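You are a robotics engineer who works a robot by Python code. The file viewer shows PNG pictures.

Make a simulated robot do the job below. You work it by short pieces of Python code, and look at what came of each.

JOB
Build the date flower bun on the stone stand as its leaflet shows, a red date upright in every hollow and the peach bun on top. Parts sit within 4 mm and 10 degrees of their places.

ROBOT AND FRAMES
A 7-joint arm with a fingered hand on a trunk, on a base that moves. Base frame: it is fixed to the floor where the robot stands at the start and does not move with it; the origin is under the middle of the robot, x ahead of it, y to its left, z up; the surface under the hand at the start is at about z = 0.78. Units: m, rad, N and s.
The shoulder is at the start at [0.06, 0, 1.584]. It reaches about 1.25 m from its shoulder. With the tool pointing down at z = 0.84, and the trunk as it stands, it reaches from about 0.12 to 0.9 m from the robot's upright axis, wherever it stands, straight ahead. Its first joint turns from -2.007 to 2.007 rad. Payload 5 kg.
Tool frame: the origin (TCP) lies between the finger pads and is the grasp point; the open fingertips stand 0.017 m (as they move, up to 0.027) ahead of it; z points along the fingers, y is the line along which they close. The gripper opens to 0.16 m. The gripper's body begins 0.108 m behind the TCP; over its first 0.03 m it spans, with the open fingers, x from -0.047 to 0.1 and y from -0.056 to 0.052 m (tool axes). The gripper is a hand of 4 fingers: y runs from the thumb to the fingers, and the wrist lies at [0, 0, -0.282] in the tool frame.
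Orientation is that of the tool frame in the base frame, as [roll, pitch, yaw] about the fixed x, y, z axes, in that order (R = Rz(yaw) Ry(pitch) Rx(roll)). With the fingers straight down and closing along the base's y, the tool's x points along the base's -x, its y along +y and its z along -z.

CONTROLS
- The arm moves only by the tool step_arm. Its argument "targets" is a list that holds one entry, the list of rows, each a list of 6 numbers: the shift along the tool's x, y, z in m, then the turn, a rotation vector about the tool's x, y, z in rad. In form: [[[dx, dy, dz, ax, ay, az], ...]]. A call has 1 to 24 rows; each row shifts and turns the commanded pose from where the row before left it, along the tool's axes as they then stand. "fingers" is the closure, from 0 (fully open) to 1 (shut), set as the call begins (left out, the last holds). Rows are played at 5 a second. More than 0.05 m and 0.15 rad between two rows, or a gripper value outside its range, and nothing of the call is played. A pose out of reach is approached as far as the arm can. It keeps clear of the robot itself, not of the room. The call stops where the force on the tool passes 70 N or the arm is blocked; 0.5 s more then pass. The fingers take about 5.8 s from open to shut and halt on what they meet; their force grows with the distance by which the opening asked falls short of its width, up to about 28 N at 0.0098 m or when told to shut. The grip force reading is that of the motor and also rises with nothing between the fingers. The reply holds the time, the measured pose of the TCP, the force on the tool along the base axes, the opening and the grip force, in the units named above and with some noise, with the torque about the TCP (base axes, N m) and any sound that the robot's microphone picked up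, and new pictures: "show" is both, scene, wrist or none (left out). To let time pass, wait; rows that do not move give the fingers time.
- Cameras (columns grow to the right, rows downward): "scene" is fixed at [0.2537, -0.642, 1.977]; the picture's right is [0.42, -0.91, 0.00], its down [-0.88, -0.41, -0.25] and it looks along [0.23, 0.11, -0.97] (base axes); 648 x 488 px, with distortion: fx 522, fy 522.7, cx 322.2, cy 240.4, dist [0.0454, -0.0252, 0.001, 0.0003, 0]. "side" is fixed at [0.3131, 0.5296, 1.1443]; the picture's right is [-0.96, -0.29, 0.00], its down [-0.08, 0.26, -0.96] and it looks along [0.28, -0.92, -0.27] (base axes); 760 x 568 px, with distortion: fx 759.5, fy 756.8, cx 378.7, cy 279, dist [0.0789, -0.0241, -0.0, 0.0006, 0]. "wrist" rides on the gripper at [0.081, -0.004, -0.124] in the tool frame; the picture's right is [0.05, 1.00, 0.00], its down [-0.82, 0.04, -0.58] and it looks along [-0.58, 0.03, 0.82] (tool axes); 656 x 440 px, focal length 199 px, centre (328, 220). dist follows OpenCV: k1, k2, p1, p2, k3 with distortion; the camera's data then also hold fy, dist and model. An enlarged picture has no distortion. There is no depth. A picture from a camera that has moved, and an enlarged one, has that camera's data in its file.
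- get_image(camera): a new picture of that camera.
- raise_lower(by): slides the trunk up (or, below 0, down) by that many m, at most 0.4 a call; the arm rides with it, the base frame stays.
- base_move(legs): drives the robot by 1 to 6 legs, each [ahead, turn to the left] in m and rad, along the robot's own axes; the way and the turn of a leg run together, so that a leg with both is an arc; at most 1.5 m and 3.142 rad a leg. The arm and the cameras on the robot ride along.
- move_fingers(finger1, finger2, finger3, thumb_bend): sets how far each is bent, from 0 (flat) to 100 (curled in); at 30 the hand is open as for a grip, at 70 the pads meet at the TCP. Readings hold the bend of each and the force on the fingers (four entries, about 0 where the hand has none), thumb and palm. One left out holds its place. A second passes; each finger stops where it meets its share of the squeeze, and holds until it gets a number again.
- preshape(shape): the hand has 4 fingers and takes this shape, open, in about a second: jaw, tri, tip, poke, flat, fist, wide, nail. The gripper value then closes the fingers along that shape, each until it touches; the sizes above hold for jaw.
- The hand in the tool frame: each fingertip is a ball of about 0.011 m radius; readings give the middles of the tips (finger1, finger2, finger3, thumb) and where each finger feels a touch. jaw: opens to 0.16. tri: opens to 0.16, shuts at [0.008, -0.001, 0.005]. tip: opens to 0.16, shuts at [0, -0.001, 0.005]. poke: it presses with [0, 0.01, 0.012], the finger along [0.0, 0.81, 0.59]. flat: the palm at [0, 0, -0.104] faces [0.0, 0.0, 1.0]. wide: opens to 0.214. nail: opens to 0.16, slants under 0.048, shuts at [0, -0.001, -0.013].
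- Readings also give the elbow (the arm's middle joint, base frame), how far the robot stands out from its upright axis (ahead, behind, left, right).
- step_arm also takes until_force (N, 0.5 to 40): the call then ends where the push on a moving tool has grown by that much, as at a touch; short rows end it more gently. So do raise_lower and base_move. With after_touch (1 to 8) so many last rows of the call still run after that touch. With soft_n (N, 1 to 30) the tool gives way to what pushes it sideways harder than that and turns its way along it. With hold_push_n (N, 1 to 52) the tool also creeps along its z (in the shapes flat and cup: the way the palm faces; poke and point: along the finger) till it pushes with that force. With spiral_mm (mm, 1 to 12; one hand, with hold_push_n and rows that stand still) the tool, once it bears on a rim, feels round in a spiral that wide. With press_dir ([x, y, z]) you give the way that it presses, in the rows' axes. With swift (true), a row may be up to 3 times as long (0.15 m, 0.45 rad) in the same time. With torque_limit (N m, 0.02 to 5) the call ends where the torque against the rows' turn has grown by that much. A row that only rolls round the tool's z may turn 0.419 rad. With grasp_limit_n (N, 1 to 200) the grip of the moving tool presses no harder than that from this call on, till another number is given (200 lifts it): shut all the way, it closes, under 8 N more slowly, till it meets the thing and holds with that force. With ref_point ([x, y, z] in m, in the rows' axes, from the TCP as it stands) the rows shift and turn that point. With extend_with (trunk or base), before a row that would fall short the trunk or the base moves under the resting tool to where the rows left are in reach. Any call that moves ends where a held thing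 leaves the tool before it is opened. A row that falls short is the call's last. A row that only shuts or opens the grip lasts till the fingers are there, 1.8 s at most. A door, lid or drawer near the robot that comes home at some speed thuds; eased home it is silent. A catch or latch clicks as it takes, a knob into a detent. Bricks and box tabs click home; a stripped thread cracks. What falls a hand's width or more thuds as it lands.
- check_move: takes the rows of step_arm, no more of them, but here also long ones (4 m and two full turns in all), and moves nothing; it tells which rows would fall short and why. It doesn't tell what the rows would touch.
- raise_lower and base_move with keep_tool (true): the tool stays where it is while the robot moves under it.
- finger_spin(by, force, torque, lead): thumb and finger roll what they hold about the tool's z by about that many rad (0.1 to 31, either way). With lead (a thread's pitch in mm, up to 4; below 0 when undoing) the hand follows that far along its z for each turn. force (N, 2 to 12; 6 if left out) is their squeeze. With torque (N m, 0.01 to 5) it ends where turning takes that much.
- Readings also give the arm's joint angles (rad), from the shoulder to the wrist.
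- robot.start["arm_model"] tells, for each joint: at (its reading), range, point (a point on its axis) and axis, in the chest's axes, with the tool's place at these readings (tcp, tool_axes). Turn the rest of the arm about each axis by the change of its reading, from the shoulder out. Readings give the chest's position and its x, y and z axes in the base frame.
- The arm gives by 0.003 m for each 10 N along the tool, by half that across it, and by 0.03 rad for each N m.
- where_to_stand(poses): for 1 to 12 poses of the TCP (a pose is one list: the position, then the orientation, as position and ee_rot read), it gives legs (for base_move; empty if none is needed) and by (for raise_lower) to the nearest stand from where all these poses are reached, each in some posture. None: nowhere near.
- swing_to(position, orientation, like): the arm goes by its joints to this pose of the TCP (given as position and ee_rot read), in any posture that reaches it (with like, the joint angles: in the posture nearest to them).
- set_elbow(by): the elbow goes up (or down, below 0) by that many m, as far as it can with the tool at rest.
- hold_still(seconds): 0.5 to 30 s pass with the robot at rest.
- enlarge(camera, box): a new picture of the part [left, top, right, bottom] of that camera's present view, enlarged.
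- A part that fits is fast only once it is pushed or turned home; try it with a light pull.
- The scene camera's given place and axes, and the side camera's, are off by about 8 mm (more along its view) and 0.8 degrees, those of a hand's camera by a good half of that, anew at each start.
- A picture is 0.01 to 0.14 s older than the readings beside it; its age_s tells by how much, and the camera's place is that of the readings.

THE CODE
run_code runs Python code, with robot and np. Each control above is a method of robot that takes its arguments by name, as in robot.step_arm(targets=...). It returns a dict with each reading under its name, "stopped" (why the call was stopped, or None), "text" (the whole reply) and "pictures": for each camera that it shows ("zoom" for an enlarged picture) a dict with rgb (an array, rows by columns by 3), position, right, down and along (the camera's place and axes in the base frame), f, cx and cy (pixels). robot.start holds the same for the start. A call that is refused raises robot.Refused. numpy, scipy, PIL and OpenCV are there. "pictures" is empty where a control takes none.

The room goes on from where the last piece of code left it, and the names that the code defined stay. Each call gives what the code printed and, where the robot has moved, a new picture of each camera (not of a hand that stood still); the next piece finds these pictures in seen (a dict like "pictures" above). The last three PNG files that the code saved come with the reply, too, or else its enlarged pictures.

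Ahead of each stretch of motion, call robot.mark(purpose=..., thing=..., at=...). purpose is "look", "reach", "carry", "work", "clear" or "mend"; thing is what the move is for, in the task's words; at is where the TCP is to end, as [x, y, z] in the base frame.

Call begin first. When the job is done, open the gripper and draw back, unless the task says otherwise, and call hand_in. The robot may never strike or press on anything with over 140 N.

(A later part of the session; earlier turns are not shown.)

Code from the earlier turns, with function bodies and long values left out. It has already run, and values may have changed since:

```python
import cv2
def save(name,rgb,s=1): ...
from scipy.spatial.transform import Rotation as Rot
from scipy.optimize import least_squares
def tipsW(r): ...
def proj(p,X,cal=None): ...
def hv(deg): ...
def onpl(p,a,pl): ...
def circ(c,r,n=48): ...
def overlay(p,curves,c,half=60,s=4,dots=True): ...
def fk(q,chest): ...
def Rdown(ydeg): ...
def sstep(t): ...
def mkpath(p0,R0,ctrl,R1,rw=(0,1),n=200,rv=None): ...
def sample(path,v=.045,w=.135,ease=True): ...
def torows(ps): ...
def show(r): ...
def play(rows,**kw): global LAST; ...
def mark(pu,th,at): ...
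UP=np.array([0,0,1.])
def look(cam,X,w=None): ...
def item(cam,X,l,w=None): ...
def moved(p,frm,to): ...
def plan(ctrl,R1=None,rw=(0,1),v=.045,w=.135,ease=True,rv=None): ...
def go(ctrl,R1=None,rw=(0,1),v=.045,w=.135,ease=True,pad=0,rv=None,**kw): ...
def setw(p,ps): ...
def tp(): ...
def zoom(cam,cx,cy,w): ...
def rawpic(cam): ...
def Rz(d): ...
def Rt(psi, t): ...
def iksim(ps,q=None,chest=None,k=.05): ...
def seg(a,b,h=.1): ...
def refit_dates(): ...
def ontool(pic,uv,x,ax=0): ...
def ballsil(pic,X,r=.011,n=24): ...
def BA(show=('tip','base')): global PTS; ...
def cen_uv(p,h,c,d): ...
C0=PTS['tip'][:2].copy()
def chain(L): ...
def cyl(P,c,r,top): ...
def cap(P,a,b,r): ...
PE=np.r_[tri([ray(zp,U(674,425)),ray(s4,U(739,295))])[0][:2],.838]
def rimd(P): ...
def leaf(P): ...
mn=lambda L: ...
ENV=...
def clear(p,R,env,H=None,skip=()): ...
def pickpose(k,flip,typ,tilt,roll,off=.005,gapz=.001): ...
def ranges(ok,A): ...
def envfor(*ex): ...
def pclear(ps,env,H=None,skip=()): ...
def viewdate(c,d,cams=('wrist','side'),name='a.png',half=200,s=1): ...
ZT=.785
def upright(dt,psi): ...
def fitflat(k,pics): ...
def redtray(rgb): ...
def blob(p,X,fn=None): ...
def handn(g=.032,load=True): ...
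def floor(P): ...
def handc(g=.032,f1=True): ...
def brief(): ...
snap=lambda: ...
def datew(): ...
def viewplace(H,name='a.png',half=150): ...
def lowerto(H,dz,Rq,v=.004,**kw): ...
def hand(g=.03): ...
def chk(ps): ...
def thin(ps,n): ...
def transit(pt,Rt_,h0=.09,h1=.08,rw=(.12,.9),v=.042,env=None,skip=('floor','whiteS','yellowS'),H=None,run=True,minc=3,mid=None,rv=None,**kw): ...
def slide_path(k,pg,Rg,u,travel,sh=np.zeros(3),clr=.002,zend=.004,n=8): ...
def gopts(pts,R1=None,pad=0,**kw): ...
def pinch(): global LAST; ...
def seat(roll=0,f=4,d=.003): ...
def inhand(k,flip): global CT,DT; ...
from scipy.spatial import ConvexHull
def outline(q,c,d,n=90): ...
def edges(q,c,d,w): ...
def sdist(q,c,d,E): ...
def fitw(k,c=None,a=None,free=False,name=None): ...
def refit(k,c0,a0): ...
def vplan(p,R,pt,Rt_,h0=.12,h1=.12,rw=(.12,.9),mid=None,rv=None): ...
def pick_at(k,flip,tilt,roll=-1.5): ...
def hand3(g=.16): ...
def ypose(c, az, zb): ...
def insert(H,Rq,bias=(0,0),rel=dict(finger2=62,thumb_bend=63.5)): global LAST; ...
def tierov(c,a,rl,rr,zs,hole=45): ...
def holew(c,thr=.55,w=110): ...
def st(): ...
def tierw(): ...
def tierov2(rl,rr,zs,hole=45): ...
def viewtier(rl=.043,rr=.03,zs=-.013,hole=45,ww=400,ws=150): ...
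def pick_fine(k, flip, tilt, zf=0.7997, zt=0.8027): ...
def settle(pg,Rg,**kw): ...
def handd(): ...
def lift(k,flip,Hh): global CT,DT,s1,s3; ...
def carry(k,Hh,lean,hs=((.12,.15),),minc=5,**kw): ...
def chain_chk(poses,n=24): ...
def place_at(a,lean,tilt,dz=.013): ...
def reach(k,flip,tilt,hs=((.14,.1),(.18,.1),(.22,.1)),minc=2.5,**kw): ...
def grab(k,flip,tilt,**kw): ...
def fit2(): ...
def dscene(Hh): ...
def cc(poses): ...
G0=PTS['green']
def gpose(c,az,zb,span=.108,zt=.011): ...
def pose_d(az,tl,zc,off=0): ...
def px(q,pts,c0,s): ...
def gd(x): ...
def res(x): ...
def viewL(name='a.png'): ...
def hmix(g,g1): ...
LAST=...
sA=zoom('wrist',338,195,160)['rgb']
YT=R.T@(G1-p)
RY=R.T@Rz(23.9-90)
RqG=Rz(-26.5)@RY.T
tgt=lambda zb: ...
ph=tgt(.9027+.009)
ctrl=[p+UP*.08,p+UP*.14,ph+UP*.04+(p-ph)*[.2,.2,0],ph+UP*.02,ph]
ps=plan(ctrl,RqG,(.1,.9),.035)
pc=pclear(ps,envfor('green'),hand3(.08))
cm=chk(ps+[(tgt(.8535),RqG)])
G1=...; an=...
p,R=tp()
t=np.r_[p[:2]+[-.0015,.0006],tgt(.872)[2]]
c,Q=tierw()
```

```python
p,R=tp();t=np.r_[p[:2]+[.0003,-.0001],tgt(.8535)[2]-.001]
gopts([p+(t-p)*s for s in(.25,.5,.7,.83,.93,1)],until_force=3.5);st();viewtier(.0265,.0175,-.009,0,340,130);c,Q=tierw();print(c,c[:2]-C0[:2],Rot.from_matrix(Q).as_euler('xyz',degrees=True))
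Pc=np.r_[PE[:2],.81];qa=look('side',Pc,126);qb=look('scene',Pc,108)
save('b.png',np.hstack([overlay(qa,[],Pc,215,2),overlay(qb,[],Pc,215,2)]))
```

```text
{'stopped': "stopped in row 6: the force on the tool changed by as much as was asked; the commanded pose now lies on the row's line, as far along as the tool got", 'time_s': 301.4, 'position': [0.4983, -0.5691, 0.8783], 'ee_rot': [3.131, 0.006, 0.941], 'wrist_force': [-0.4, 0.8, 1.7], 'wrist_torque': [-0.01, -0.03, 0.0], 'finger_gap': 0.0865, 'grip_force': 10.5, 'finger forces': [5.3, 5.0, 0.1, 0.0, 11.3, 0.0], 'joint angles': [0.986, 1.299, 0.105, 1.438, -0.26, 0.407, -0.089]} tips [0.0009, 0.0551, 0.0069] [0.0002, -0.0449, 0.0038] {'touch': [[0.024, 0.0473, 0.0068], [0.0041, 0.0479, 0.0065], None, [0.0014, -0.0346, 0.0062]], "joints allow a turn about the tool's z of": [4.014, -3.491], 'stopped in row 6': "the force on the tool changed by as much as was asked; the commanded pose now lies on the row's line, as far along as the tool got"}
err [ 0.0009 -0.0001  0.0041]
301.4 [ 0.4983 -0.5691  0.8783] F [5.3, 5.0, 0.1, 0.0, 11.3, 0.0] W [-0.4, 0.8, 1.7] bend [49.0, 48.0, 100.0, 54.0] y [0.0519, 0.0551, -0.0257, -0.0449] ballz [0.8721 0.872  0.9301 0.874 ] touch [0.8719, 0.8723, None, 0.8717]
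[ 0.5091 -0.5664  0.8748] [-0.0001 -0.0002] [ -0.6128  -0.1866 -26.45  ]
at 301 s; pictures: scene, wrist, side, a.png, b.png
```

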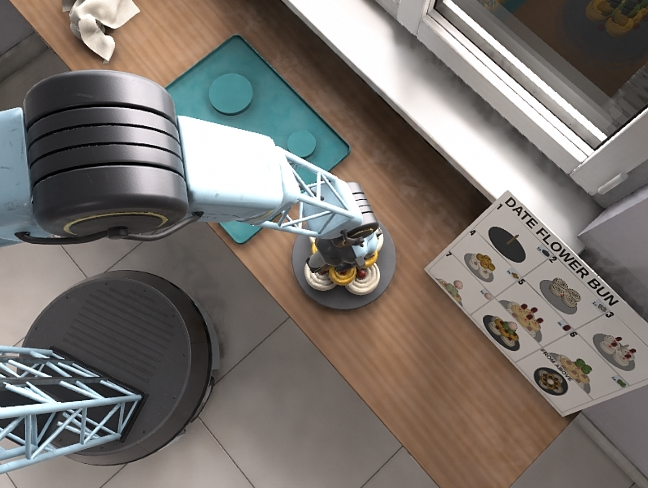

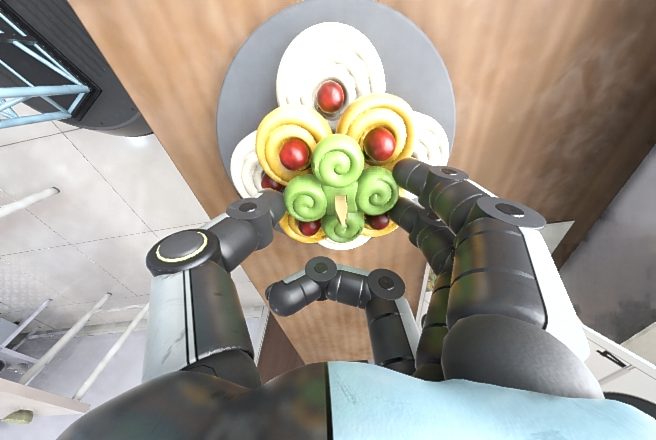

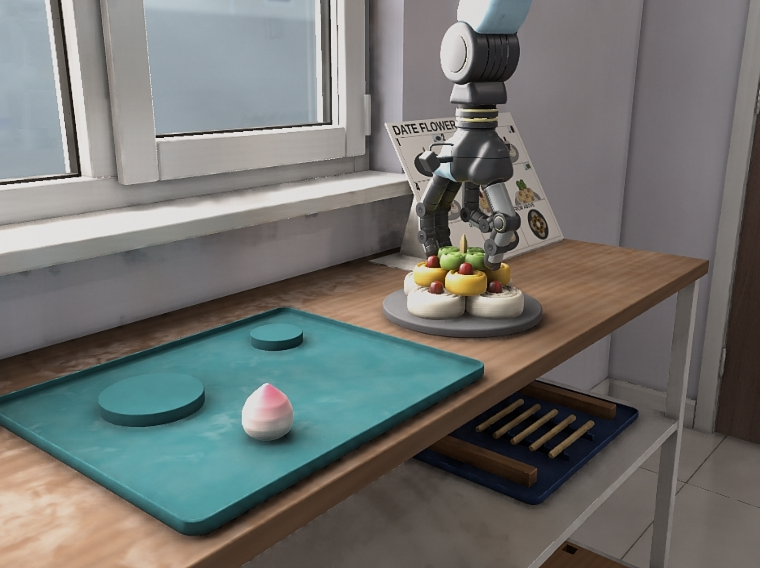

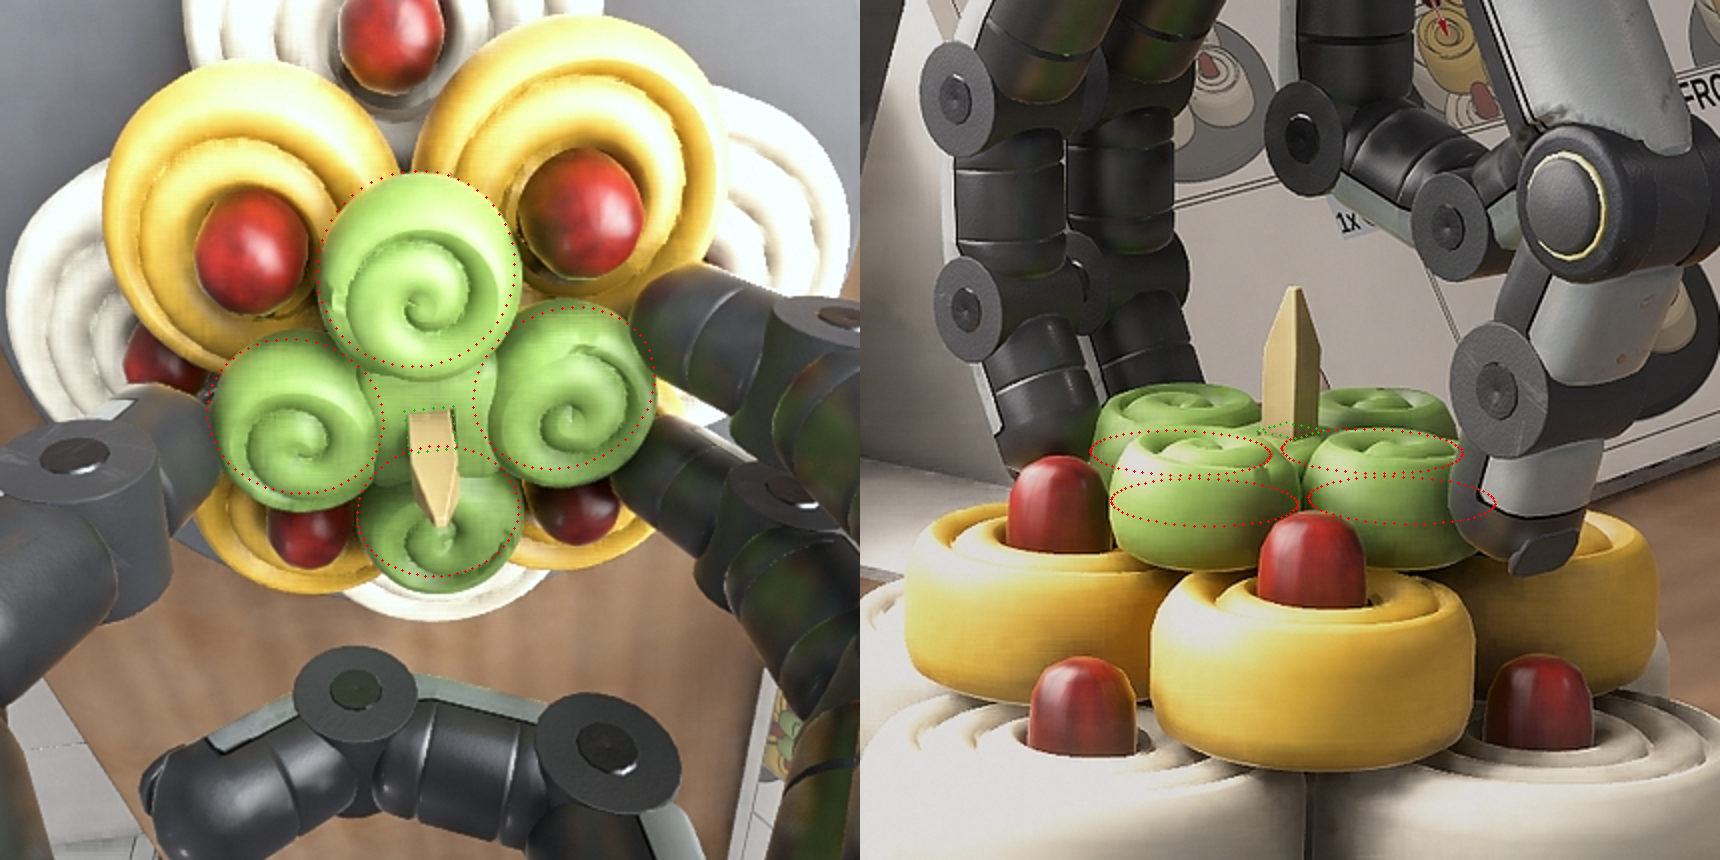

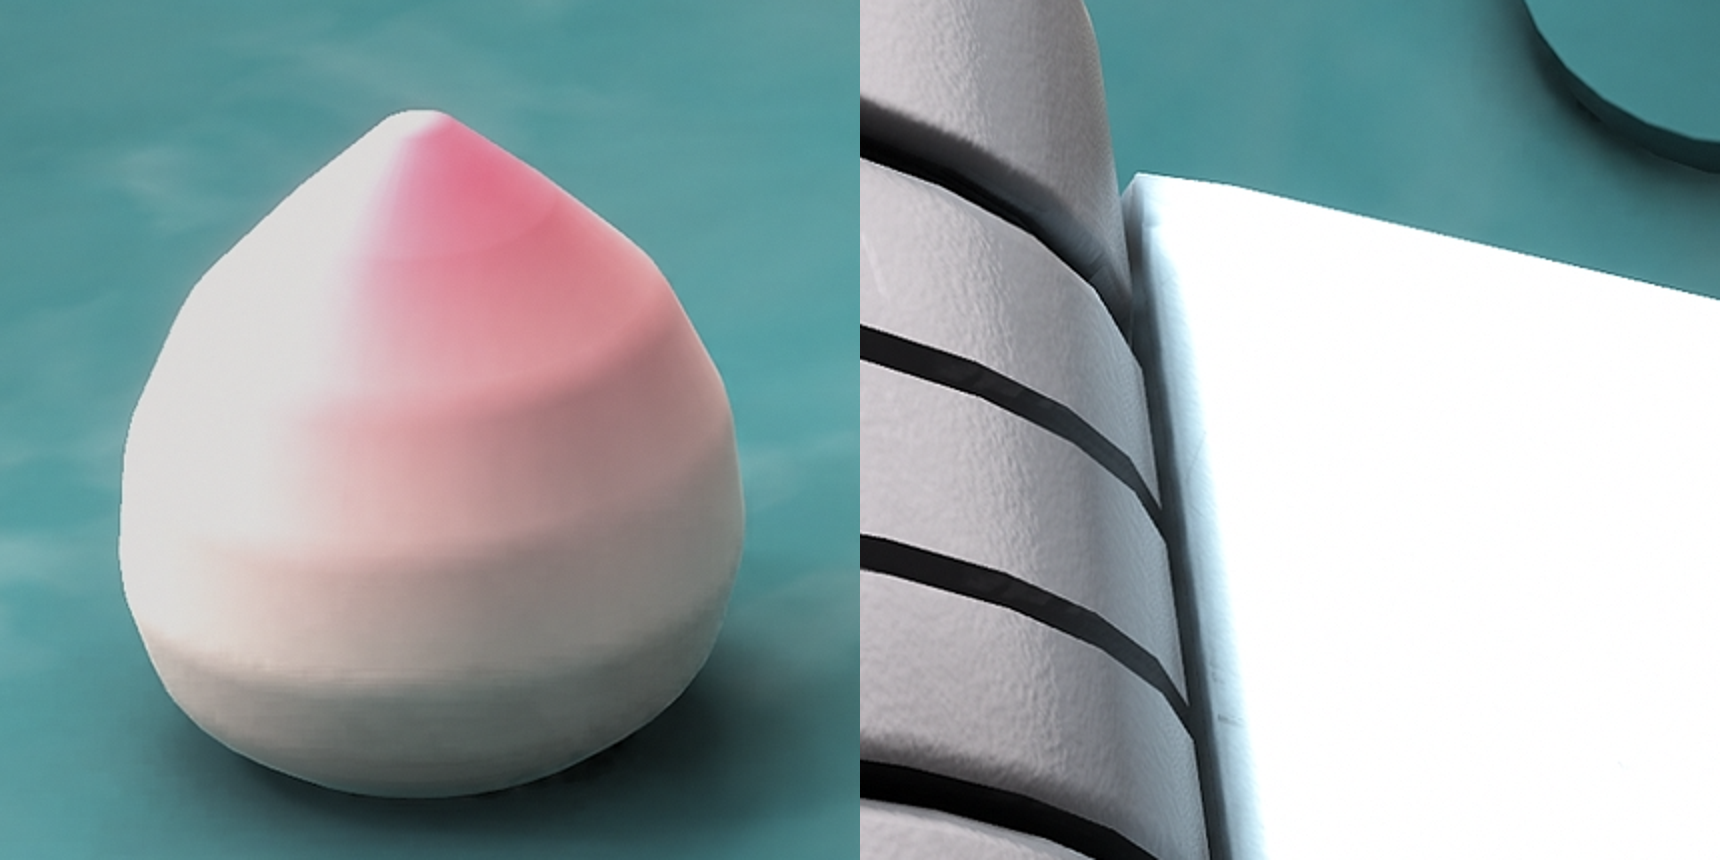

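```python
p,R=tp();mark('clear','green tier',p+UP*.06)
ENV.pop('green');ENV['greenS']=lambda P:mn([cyl(P,np.r_[C0[:2],0]+.0265*hv(-26.5+90*i),.017,.876) for i in range(4)])
Rp=Rdown(-32);PT=np.array([.008,0,.006]);pp=np.r_[PE[:2],.8045]-Rp@PT;ph=pp+UP*.05
ctrl=[p+UP*.07,p+UP*.11,p+UP*.1+(ph-p)*[.3,.3,0],ph+UP*.09,ph+UP*.04,ph]
ps=plan(ctrl,Rp,(.2,.9),.04);pc=pclear(ps[1:],envfor('greenS'),hand3(.098),('yellowS',));cm=chk(ps+[(pp,Rp)]);print(len(ps),pc,pclear(ps,{'s':ENV['skewer']},hand3(.098)),cm)
LAST=robot.move_fingers(finger1=46,finger2=44.5,thumb_bend=49.5);st()
if max(LAST['finger forces'])<.4 and pc[0]>3 and cm.startswith('every'):
    mark('reach','peach bun',pp);go(ctrl,Rp,(.2,.9),.04);st()
X=np.r_[C0[:2],.86];ov=tierov(np.r_[C0[:2],.8728],-26.5,.0265,.0175,-.009,0);save('b.png',np.hstack([overlay(q,ov,X,210,2) for q in(look('scene',X,108),look('side',X,170))]))
ovp=[circ(np.r_[PE[:2],.805],.0255,48),np.array([np.r_[PE[:2],.838]])]
save('a.png',np.hstack([overlay(look(cam,Pc,w),ovp,Pc,210,2) for cam,w in(('wrist',200),('side',260))]))
```

```text
18 (18.7, 'f2t', 'y288', 'row 1/16') (21.2, 'f3', 's', 'row 1/17') every row is in reach
302.6 [ 0.4983 -0.5688  0.8782] F [0.1, 0.0, 0.0, 0.0, 0.0, 0.1] W [-0.18, 0.17, -0.01] bend [46.0, 44.0, 100.0, 48.0] y [0.0591, 0.0624, -0.0257, -0.0561] ballz [0.8717 0.8727 0.93   0.8727] touch []
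{'stopped': None, 'time_s': 306.4, 'position': [0.6145, -0.1177, 0.8601], 'ee_rot': [-3.139, 0.002, 1.017], 'wrist_force': [-0.3, 0.1, -0.6], 'wrist_torque': [-0.01, -0.02, 0.01], 'finger_gap': 0.1031, 'grip_force': 0.1, 'finger forces': [0.0, 0.0, 0.1, 0.0, 0.1, 0.0], 'joint angles': [0.206, 1.23, 0.0, 1.826, -0.012, 0.087, 0.361]} tips [0.0003, 0.0624, 0.0062] [0.0007, -0.0561, 0.0049] {"joints allow a turn about the tool's z of": [3.84, -4.538]}
rows 17 at [ 0.6145 -0.1177  0.8601] err [ 0.0001 -0.0005 -0.0004] [-0.0003  0.0033  0.0047]
306.4 [ 0.6145 -0.1177  0.8601] F [0.0, 0.0, 0.1, 0.0, 0.1, 0.0] W [-0.3, 0.1, -0.6] bend [46.0, 44.0, 100.0, 48.0] y [0.0575, 0.0624, -0.0257, -0.0561] ballz [0.8528 0.8537 0.9121 0.8553] touch []
at 306 s; pictures: scene, wrist, side, b.png, a.png
```

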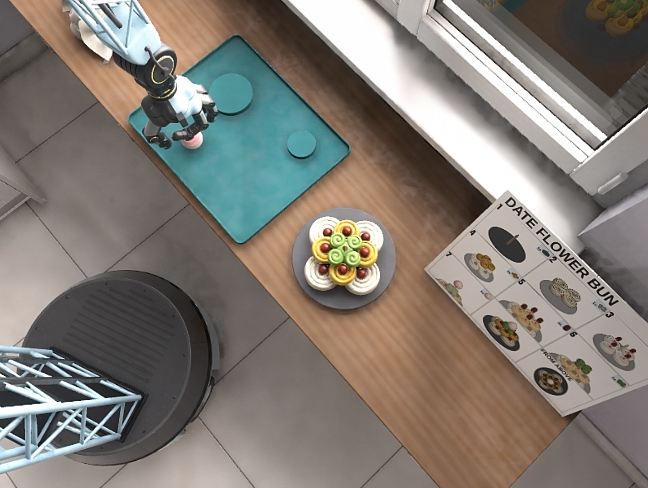

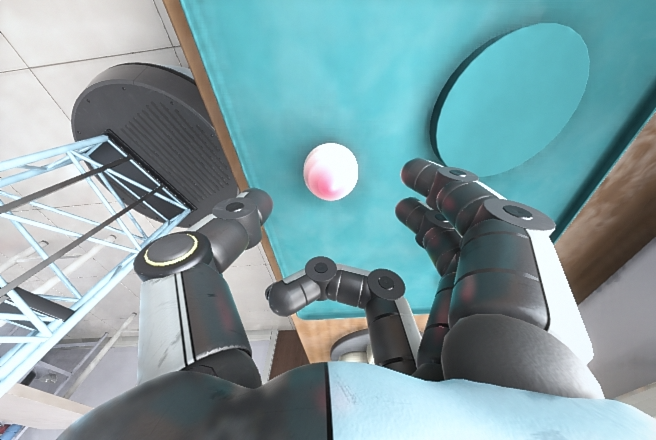

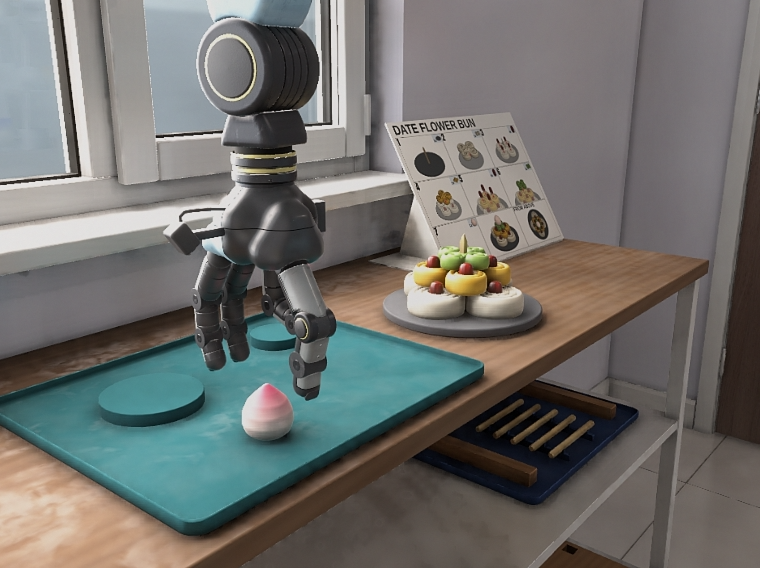

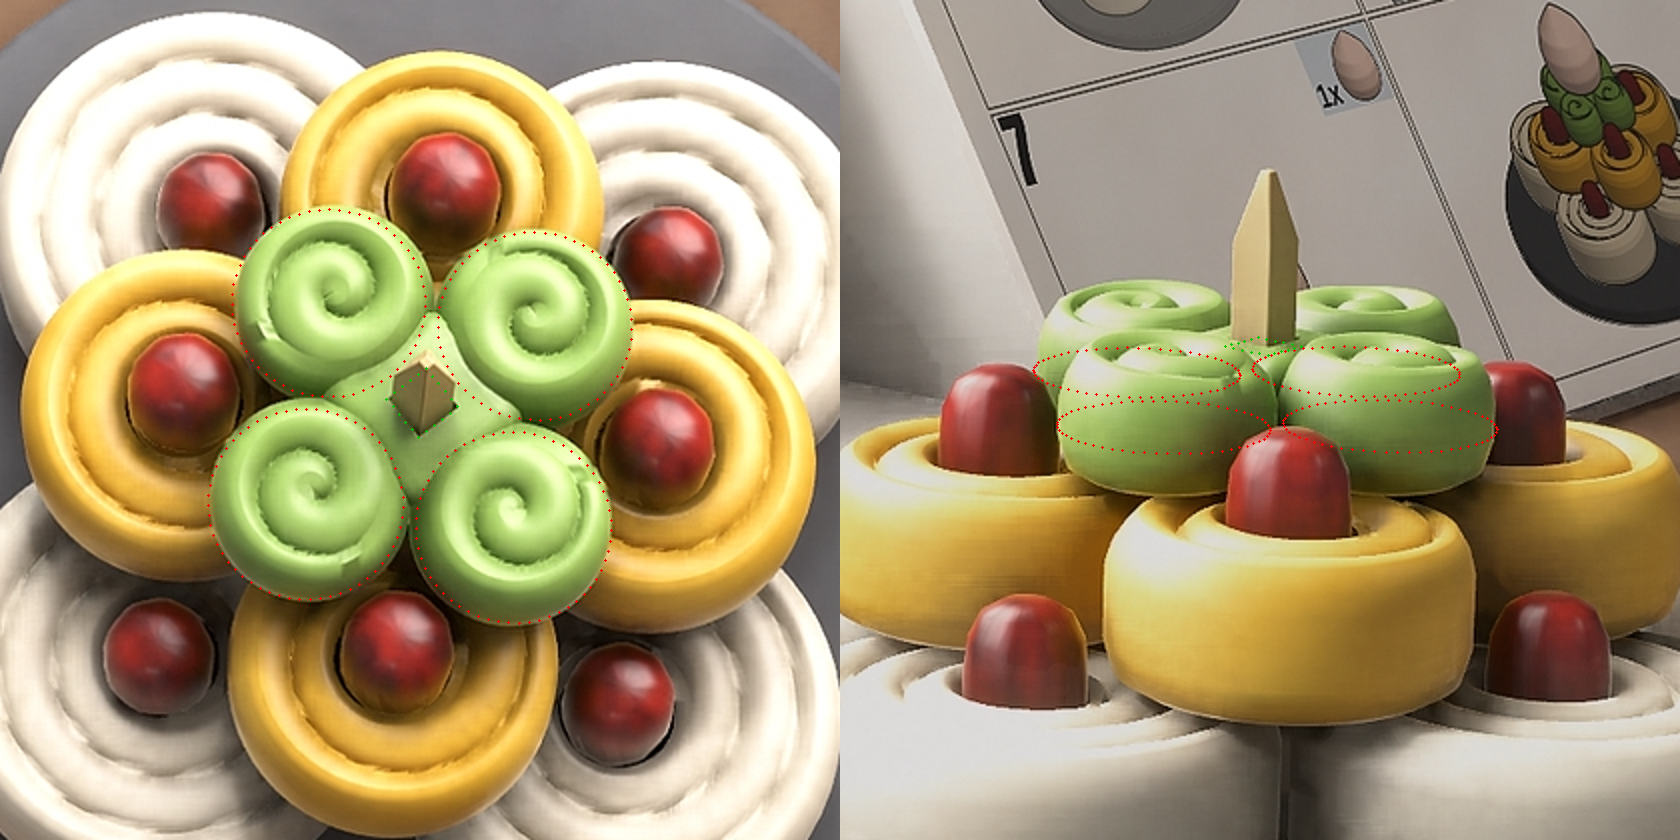

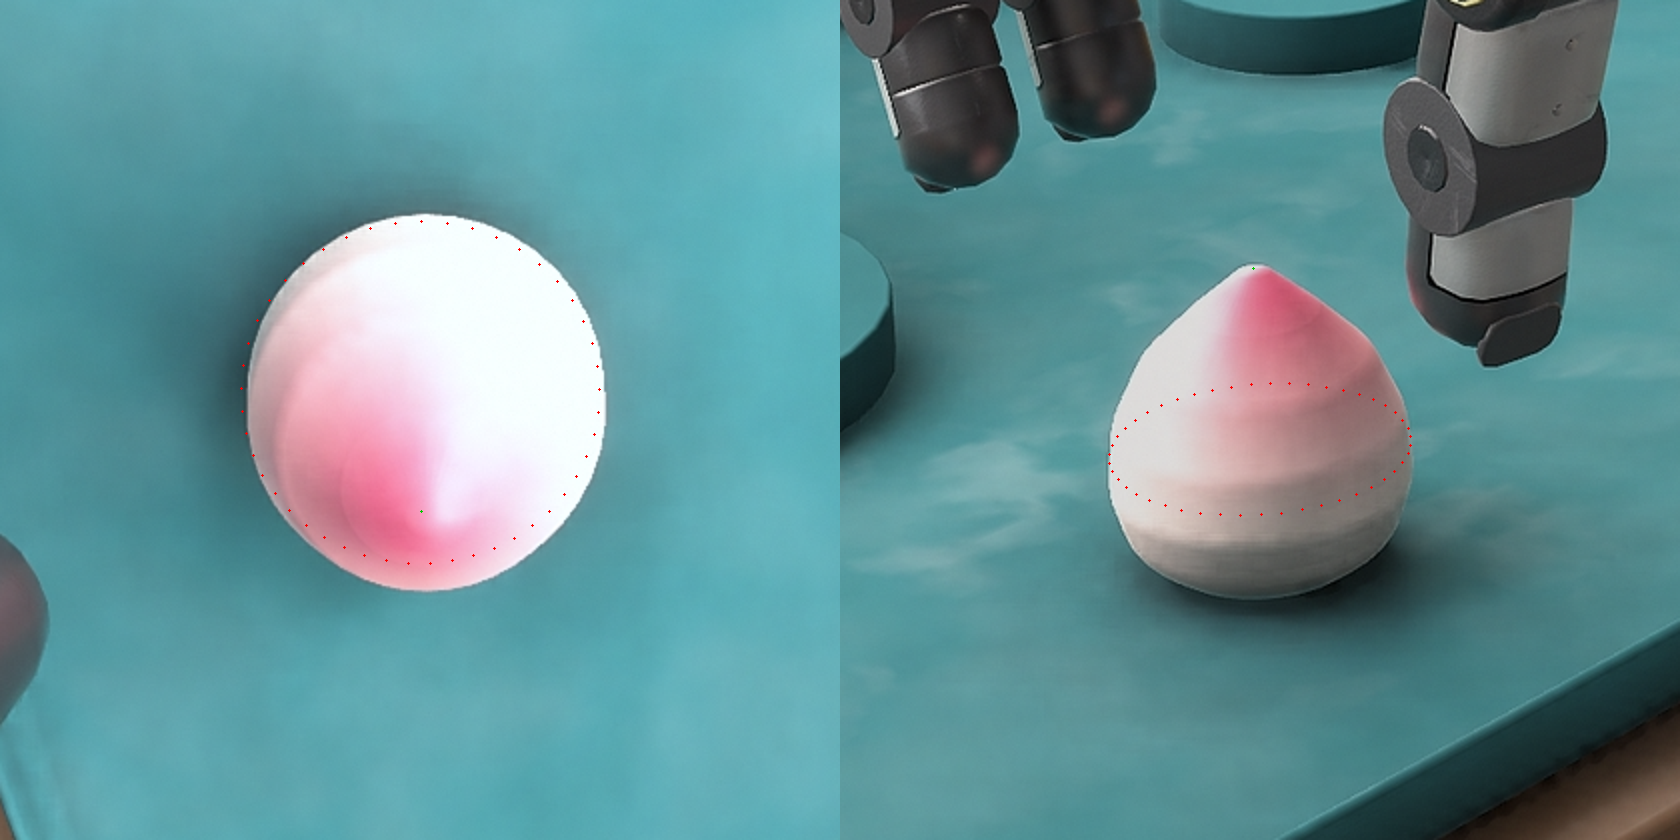

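```python
def sil(q,c):
    from scipy.ndimage import label,binary_fill_holes
    a=q['rgb'].astype(float);m=binary_fill_holes((a[...,0]>.88*a[...,1])&(a.sum(2)>200));L,n=label(m);u=proj(q,np.array([c]))[0].astype(int)
    cs=cv2.findContours((L==L[u[1],u[0]]).astype(np.uint8),cv2.RETR_EXTERNAL,cv2.CHAIN_APPROX_NONE)[0];return max(cs,key=len)[:,0].astype(float)[::6]
qs=look('side',Pc,140);qw=look('wrist',Pc,160);Es=sil(qs,Pc);Ew=sil(qw,Pc)
def ppts(b,d,prof,n=64):
    u=np.cross(d,[1,0,0]);u/=np.linalg.norm(u);v=np.cross(d,u);t=np.linspace(0,2*np.pi,n,endpoint=False)
    return np.concatenate([b+d*z+r*(np.outer(np.cos(t),u)+np.outer(np.sin(t),v)) for z,r in prof])
def pd(q,b,d,prof,E): eq=ConvexHull(proj(q,ppts(b,d,prof))).equations;return (E@eq[:,:2].T+eq[:,2]).max(1)
P0=np.array([(0,.018),(.008,.0237),(.017,.0255),(.029,.024),(.039,.0185),(.046,.0105),(.053,.002)])
def res(x):
    prof=P0+np.r_[0,x[4:]].reshape(-1,2);b=np.r_[PE[:2]+x[:2],ZT]
    return np.r_[pd(qs,b,UP,prof,Es),pd(qw,b+np.r_[x[2:4],0],UP,prof,Ew),x[2:]*1000]
so=least_squares(res,np.zeros(17),x_scale=.001,loss='soft_l1');PPROF=P0+np.r_[0,so.x[4:]].reshape(-1,2);print(so.x[:4],PPROF.T,np.std(so.fun))
PB=np.r_[PE[:2]+so.x[:2]+so.x[2:4]*.5,ZT]
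LAST=robot.move_fingers(finger1=55,finger2=52,thumb_bend=54);st()
p,R=tp();pp=np.r_[PB[:2],.8035]-R@[.008,0,.006]
mark('reach','peach bun',pp)
go([np.r_[pp[:2],p[2]-.01],pp],R,v=.01,grasp_limit_n=6);st()
T=tipsW(LAST);print('gaps',np.linalg.norm((T-PB)[[0,1,3],:2],axis=1)-.0255-[.011,.011,.0125])
save('a.png',np.hstack([overlay(look(cam,Pc,w),[ppts(PB,UP,PPROF,32)],Pc,210,2) for cam,w in(('wrist',240),('side',260))]))
```

```text
[-0.0004  0.001   0.0008 -0.0019] [[0.     0.0058 0.015  0.0261 0.037  0.0462 0.053 ]
 [0.0112 0.0224 0.0256 0.0248 0.0198 0.0107 0.0027]] 1.192044715283531
307.3 [ 0.6142 -0.1178  0.8605] F [0.0, 0.1, 0.0, 0.1, 0.0, 0.1] W [0.17, 0.08, 0.12] bend [54.0, 52.0, 100.0, 54.0] y [0.043, 0.047, -0.0257, -0.0449] ballz [0.8536 0.8549 0.9125 0.8561] touch []
{'stopped': None, 'time_s': 309.2, 'position': [0.6125, -0.115, 0.81], 'ee_rot': [-3.139, 0.002, 1.017], 'wrist_force': [0.3, -0.2, -0.5], 'wrist_torque': [0.04, 0.0, -0.01], 'finger_gap': 0.0761, 'grip_force': 0.0, 'finger forces': [0.0, 0.0, 0.0, 0.0, 0.1, 0.0], 'joint angles': [0.204, 1.325, 0.0, 1.759, -0.009, 0.059, 0.358]} tips [-0.0003, 0.047, 0.0056] [0.0002, -0.0449, 0.0044] {"joints allow a turn about the tool's z of": [3.84, -4.538]}
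rows 8 at [ 0.6125 -0.115   0.81  ] err [-0.002   0.0021  0.0005] [ 0.0011  0.0017 -0.    ]
309.2 [ 0.6125 -0.115   0.81  ] F [0.0, 0.0, 0.0, 0.0, 0.1, 0.0] W [0.3, -0.2, -0.5] bend [55.0, 52.0, 100.0, 54.0] y [0.0408, 0.047, -0.0257, -0.0449] ballz [0.8026 0.8043 0.862  0.8057] touch []
gaps [0.0072 0.0083 0.0102]
at 309 s; pictures: scene, wrist, side, a.png
```

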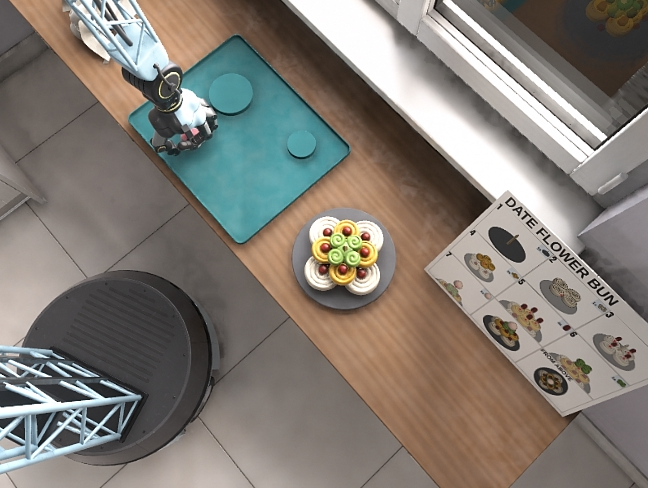

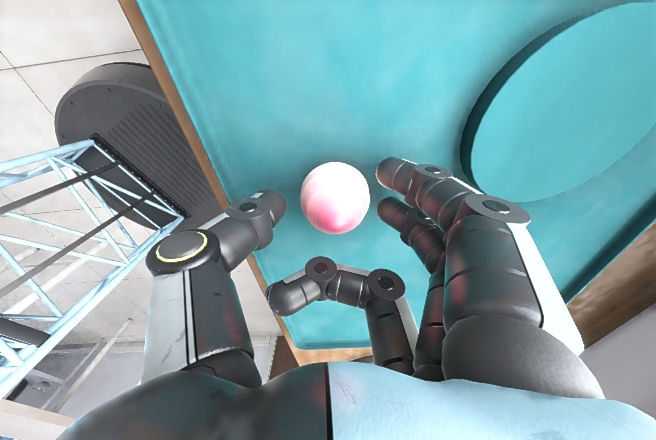

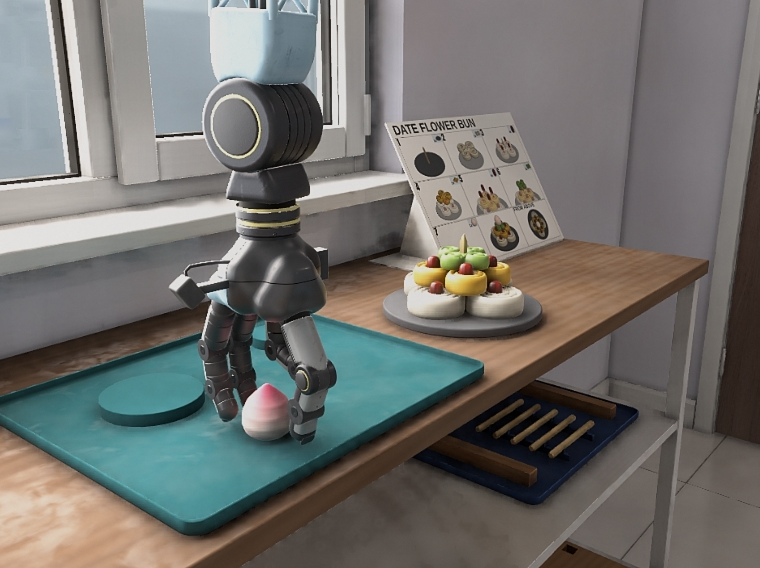

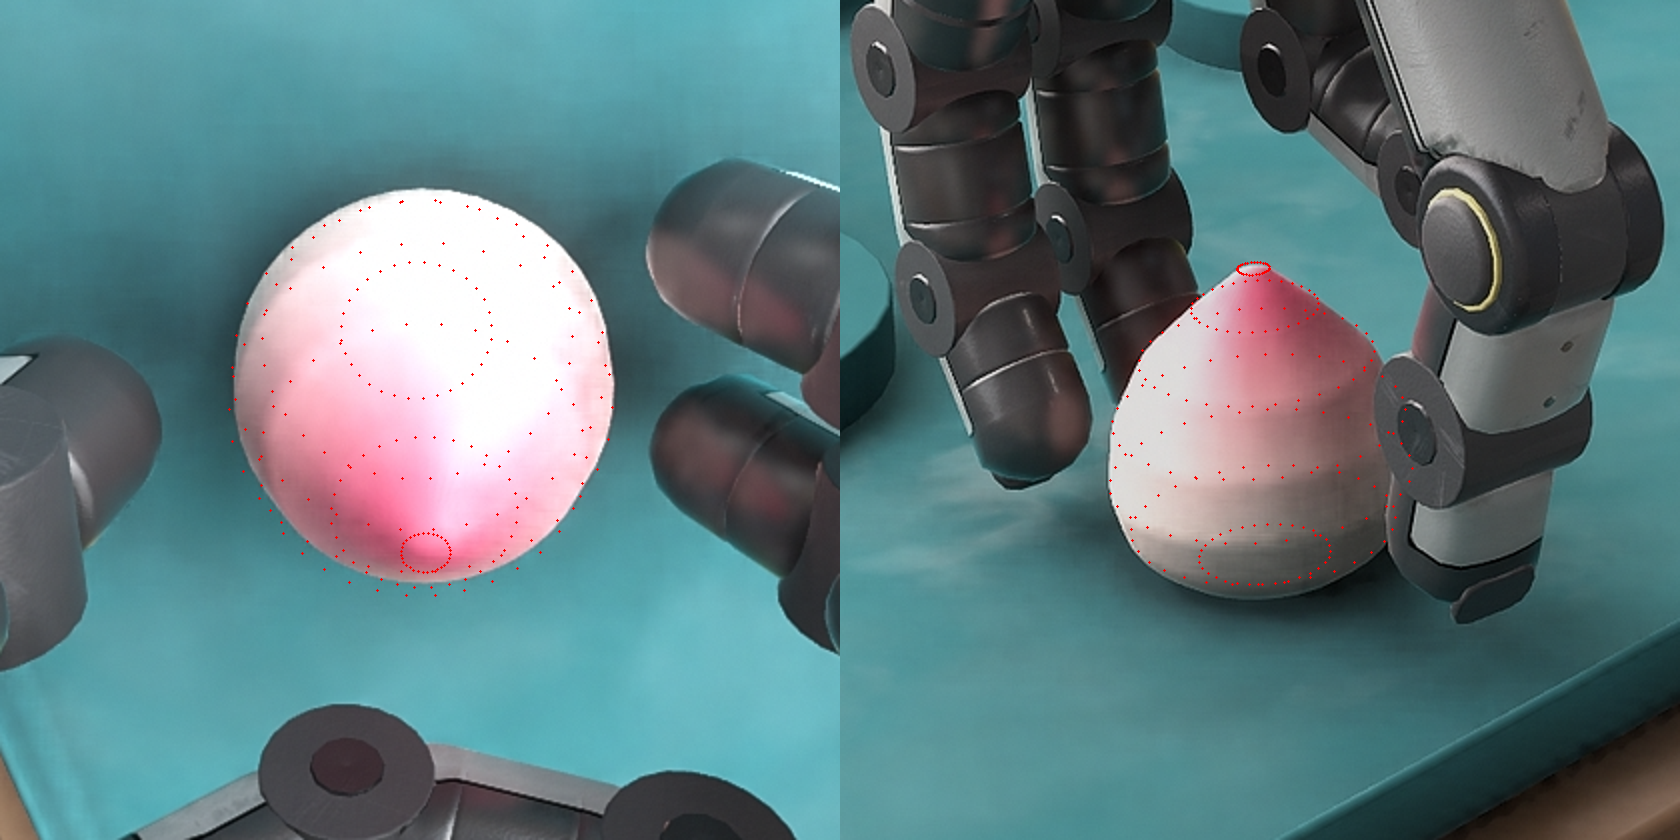

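```python
LAST=robot.move_fingers(finger1=65,finger2=62,thumb_bend=63);st()
for i in range(8):
    F=LAST['finger forces']
    if F[4]>2.4 and min(F[0],F[1])>1.0: break
    LAST=robot.hold_still(seconds=.5);st()
def pedges(q,b,d,w):
    from scipy.ndimage import map_coordinates
    uv=proj(q,ppts(b,d,PPROF));V=uv[ConvexHull(uv).vertices];c=V.mean(0);a=q['rgb'].astype(float);E=[]
    V=np.r_[V,V[:1]];L=np.r_[0,np.cumsum(np.linalg.norm(np.diff(V,axis=0),axis=1))];l=np.linspace(0,L[-1],90,endpoint=False);V=np.c_[np.interp(l,L,V[:,0]),np.interp(l,L,V[:,1])]
    s=np.arange(-w,w,.5)
    for v in V:
        n=(v-c)/np.linalg.norm(v-c);X=v+s[:,None]*n;r=map_coordinates(a[...,0],[X[:,1],X[:,0]],order=1);g=r[:-4]-r[4:];j=g.argmax()
        if g[j]>25: E.append(X[j+2])
    return np.array(E)
def fitp(b,d,free=False,name='a.png'):
    c=b+d*.025;Q=[look('wrist',c,170),look('side',c,150)]
    g=lambda x:(b+x[:3],(d+np.r_[x[3:5],0]*20)/np.linalg.norm(d+np.r_[x[3:5],0]*20));x=np.zeros(8)
    for w in(35,14,8):
        E=[pedges(Q[0],*g(x),w),pedges(Q[1],g(x)[0]+x[5:8],g(x)[1],w)]
        so=least_squares(lambda x:np.r_[pd(Q[0],*g(x),PPROF,E[0]),pd(Q[1],g(x)[0]+x[5:8],g(x)[1],PPROF,E[1]),x[5:8]*3000,x[2]*(200 if free else 6000),x[3:5]*500],x,x_scale=.001,loss='cauchy');x=so.x
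    b2,d2=g(x);print('base',b2,'tilt',np.degrees(d2[:2]).round(1),'side-wrist',x[5:8],'n',[len(e) for e in E],'med',np.median(np.abs(so.fun)).round(2))
    save(name,np.hstack([overlay(q,[ppts(b2+o,d2,PPROF,32)],c,210,2) for q,o in zip(Q,(0,x[5:8]))]));return b2,d2,x[5:8]
b1,d1,_=fitp(PB,UP);p,R=tp();BT=R.T@(b1-p);DP=R.T@d1;print(BT,DP,LAST['touch'])
```

```text
310.5 [ 0.6123 -0.1151  0.8102] F [0.0, 0.2, 0.0, 0.1, 0.5, 0.1] W [-0.37, 0.01, 0.13] bend [59.0, 56.0, 100.0, 61.0] y [0.0328, 0.0374, -0.0257, -0.0322] ballz [0.8028 0.8028 0.8622 0.8059] touch [None, None, None, 0.8045]
311.0 [ 0.6123 -0.1151  0.8102] F [2.8, 1.3, 0.0, 0.1, 4.2, 0.1] W [-0.02, -0.18, 0.02] bend [59.0, 56.0, 100.0, 62.0] y [0.0305, 0.0374, -0.0257, -0.0292] ballz [0.8034 0.8028 0.8622 0.8047] touch [0.8034, 0.8044, None, 0.8043]
base [ 0.6199 -0.1109  0.7836] tilt [0.4 2.6] side-wrist [-0.0106  0.0185  0.0108] n [83, 79] med 0.54
[0.0077 0.0043 0.0266] [ 0.0393 -0.0188 -0.999 ] [[0.0252, 0.0242, 0.0067], [0.0036, 0.0288, 0.0058], None, [0.0035, -0.0192, 0.0059]]
at 311 s; pictures: scene, wrist, side, a.png
```

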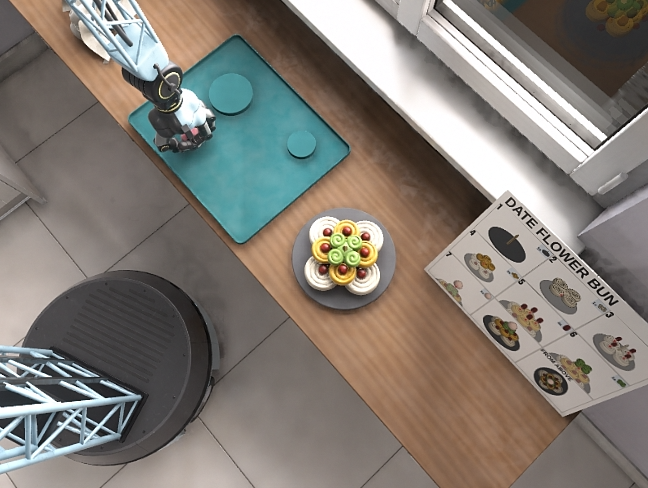

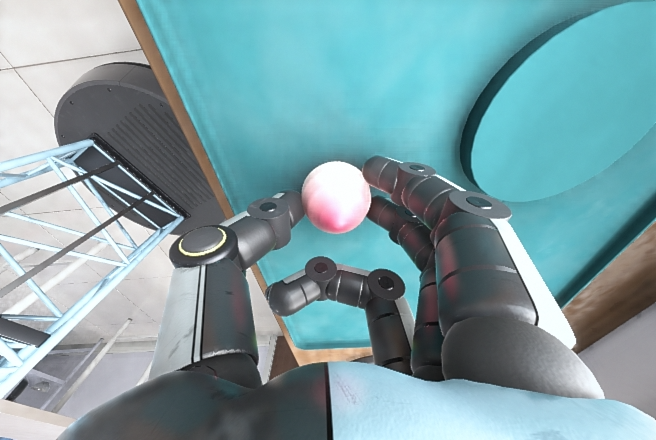

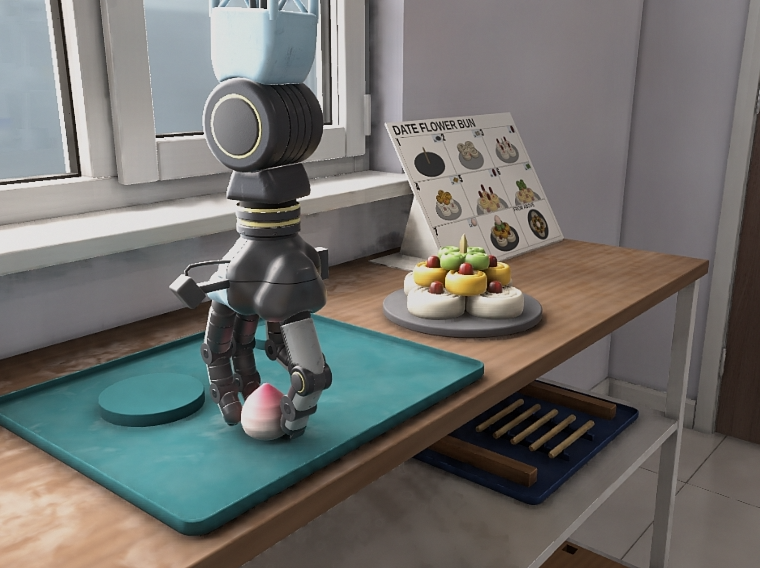

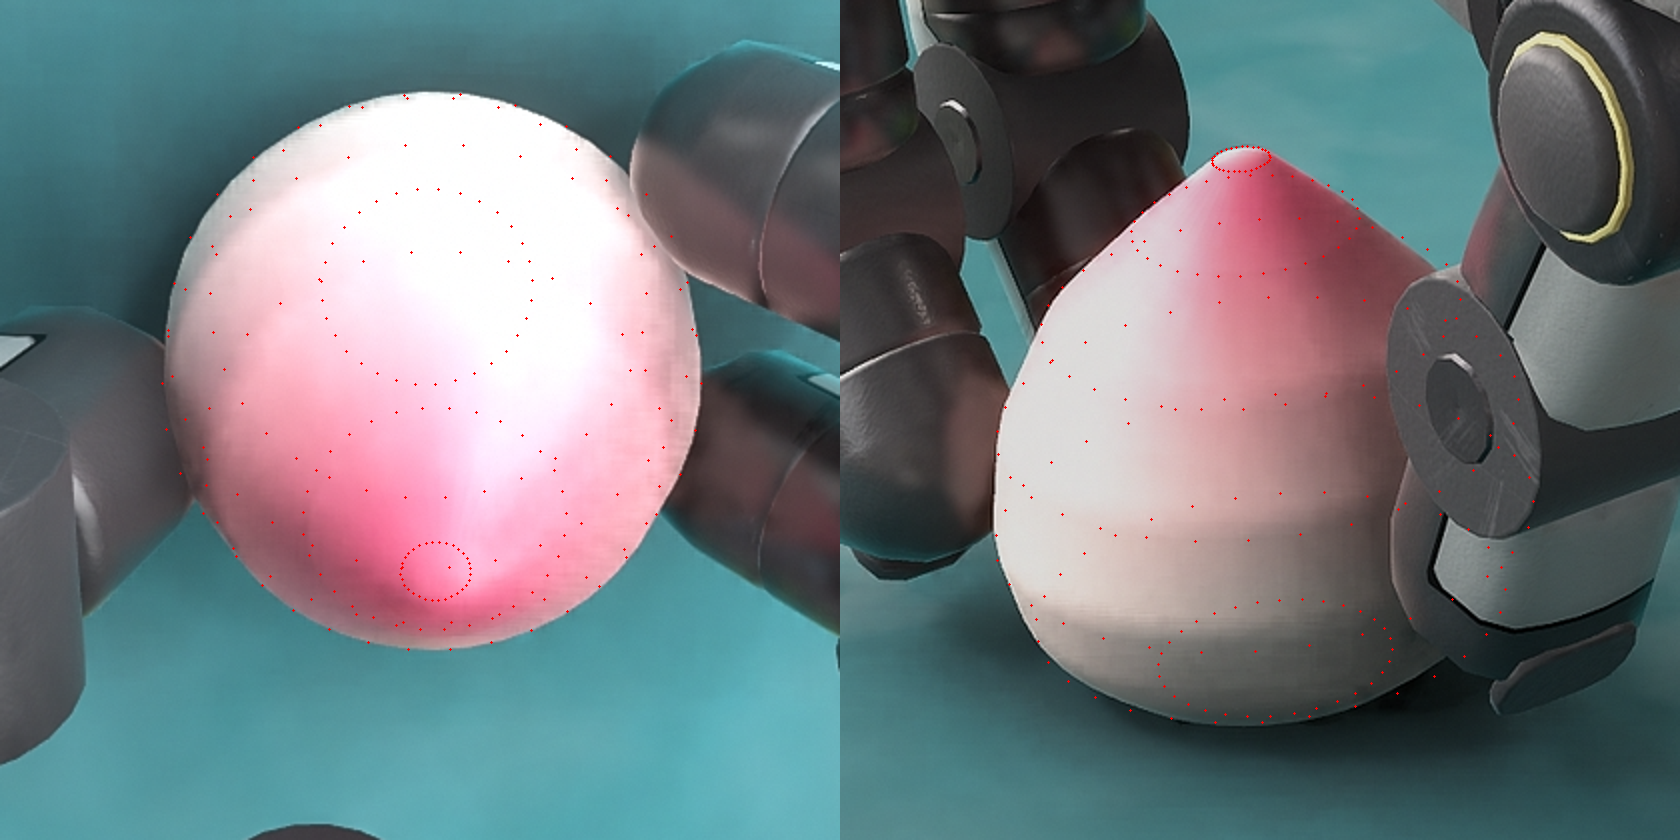

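```python
def fitp(b,d,name='a.png'):
    c=b+d*.025;Q=[look('wrist',c,170),look('side',c,150)];x=np.zeros(3)
    for w in(30,12,8):
        E=pedges(Q[0],b+np.r_[x[:2],0],d,w);so=least_squares(lambda x:pd(Q[0],b+np.r_[x[:2],0],d,PPROF,E)+x[2]*1000,x,x_scale=.001,loss='soft_l1');x=so.x
    b2=b+np.r_[x[:2],0];print('base',b2,'moved',x[:2],'grow',x[2]*1000,'n',len(E),'med',np.median(np.abs(so.fun)).round(2))
    save(name,np.hstack([overlay(q,[ppts(b2,d,PPROF,32)],c,210,2) for q in Q]));return b2
b1=fitp(PB,UP,'b.png');p,R=tp();BT=R.T@(b1-p);DP=R.T@UP;print(BT);R0p=R
sA=zoom('wrist',336,197,140)['rgb']
mark('carry','peach bun',np.r_[C0[:2],.9])
go([p+UP*.014],v=.004,ease=False,pad=1);st();p,R=tp();b2=fitp(p+R@BT,R@DP)
save('c.png',np.hstack([sA,zoom('wrist',336,197,140)['rgb']]))
```

```text
base [ 0.6204 -0.1091  0.785 ] moved [0.0017 0.0012] grow 1.7358248624464698 n 81 med 0.34
[0.0094 0.0038 0.0252]
{'stopped': None, 'time_s': 312.2, 'position': [0.6126, -0.1143, 0.8244], 'ee_rot': [-3.141, 0.002, 1.017], 'wrist_force': [0.1, 0.4, -0.7], 'wrist_torque': [0.05, 0.01, -0.01], 'finger_gap': 0.0524, 'grip_force': 5.2, 'finger forces': [3.3, 1.9, 0.1, 0.1, 5.1, 0.1], 'joint angles': [0.202, 1.299, -0.002, 1.78, -0.007, 0.066, 0.36]} tips [0.0003, 0.0374, 0.0074] [-0.0007, -0.0274, 0.0041] {'touch': [[0.0257, 0.0253, 0.0067], [0.0041, 0.0301, 0.0071], None, [0.0031, -0.0185, 0.0057]], "joints allow a turn about the tool's z of": [3.84, -4.538]}
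rows 4 at [ 0.6126 -0.1143  0.8244] err [0.0003 0.0008 0.0002] [0. 0. 0.]
312.2 [ 0.6126 -0.1143  0.8244] F [3.3, 1.9, 0.1, 0.1, 5.1, 0.1] W [0.1, 0.4, -0.7] bend [59.0, 56.0, 100.0, 62.0] y [0.0317, 0.0374, -0.0257, -0.0274] ballz [0.8173 0.817  0.8764 0.8203] touch [0.8176, 0.8173, None, 0.8187]
base [ 0.6215 -0.1088  0.7992] moved [ 0.0008 -0.0005] grow 1.6444880600413168 n 79 med 0.39
at 312 s; pictures: scene, wrist, side, b.png, a.png, c.png
```

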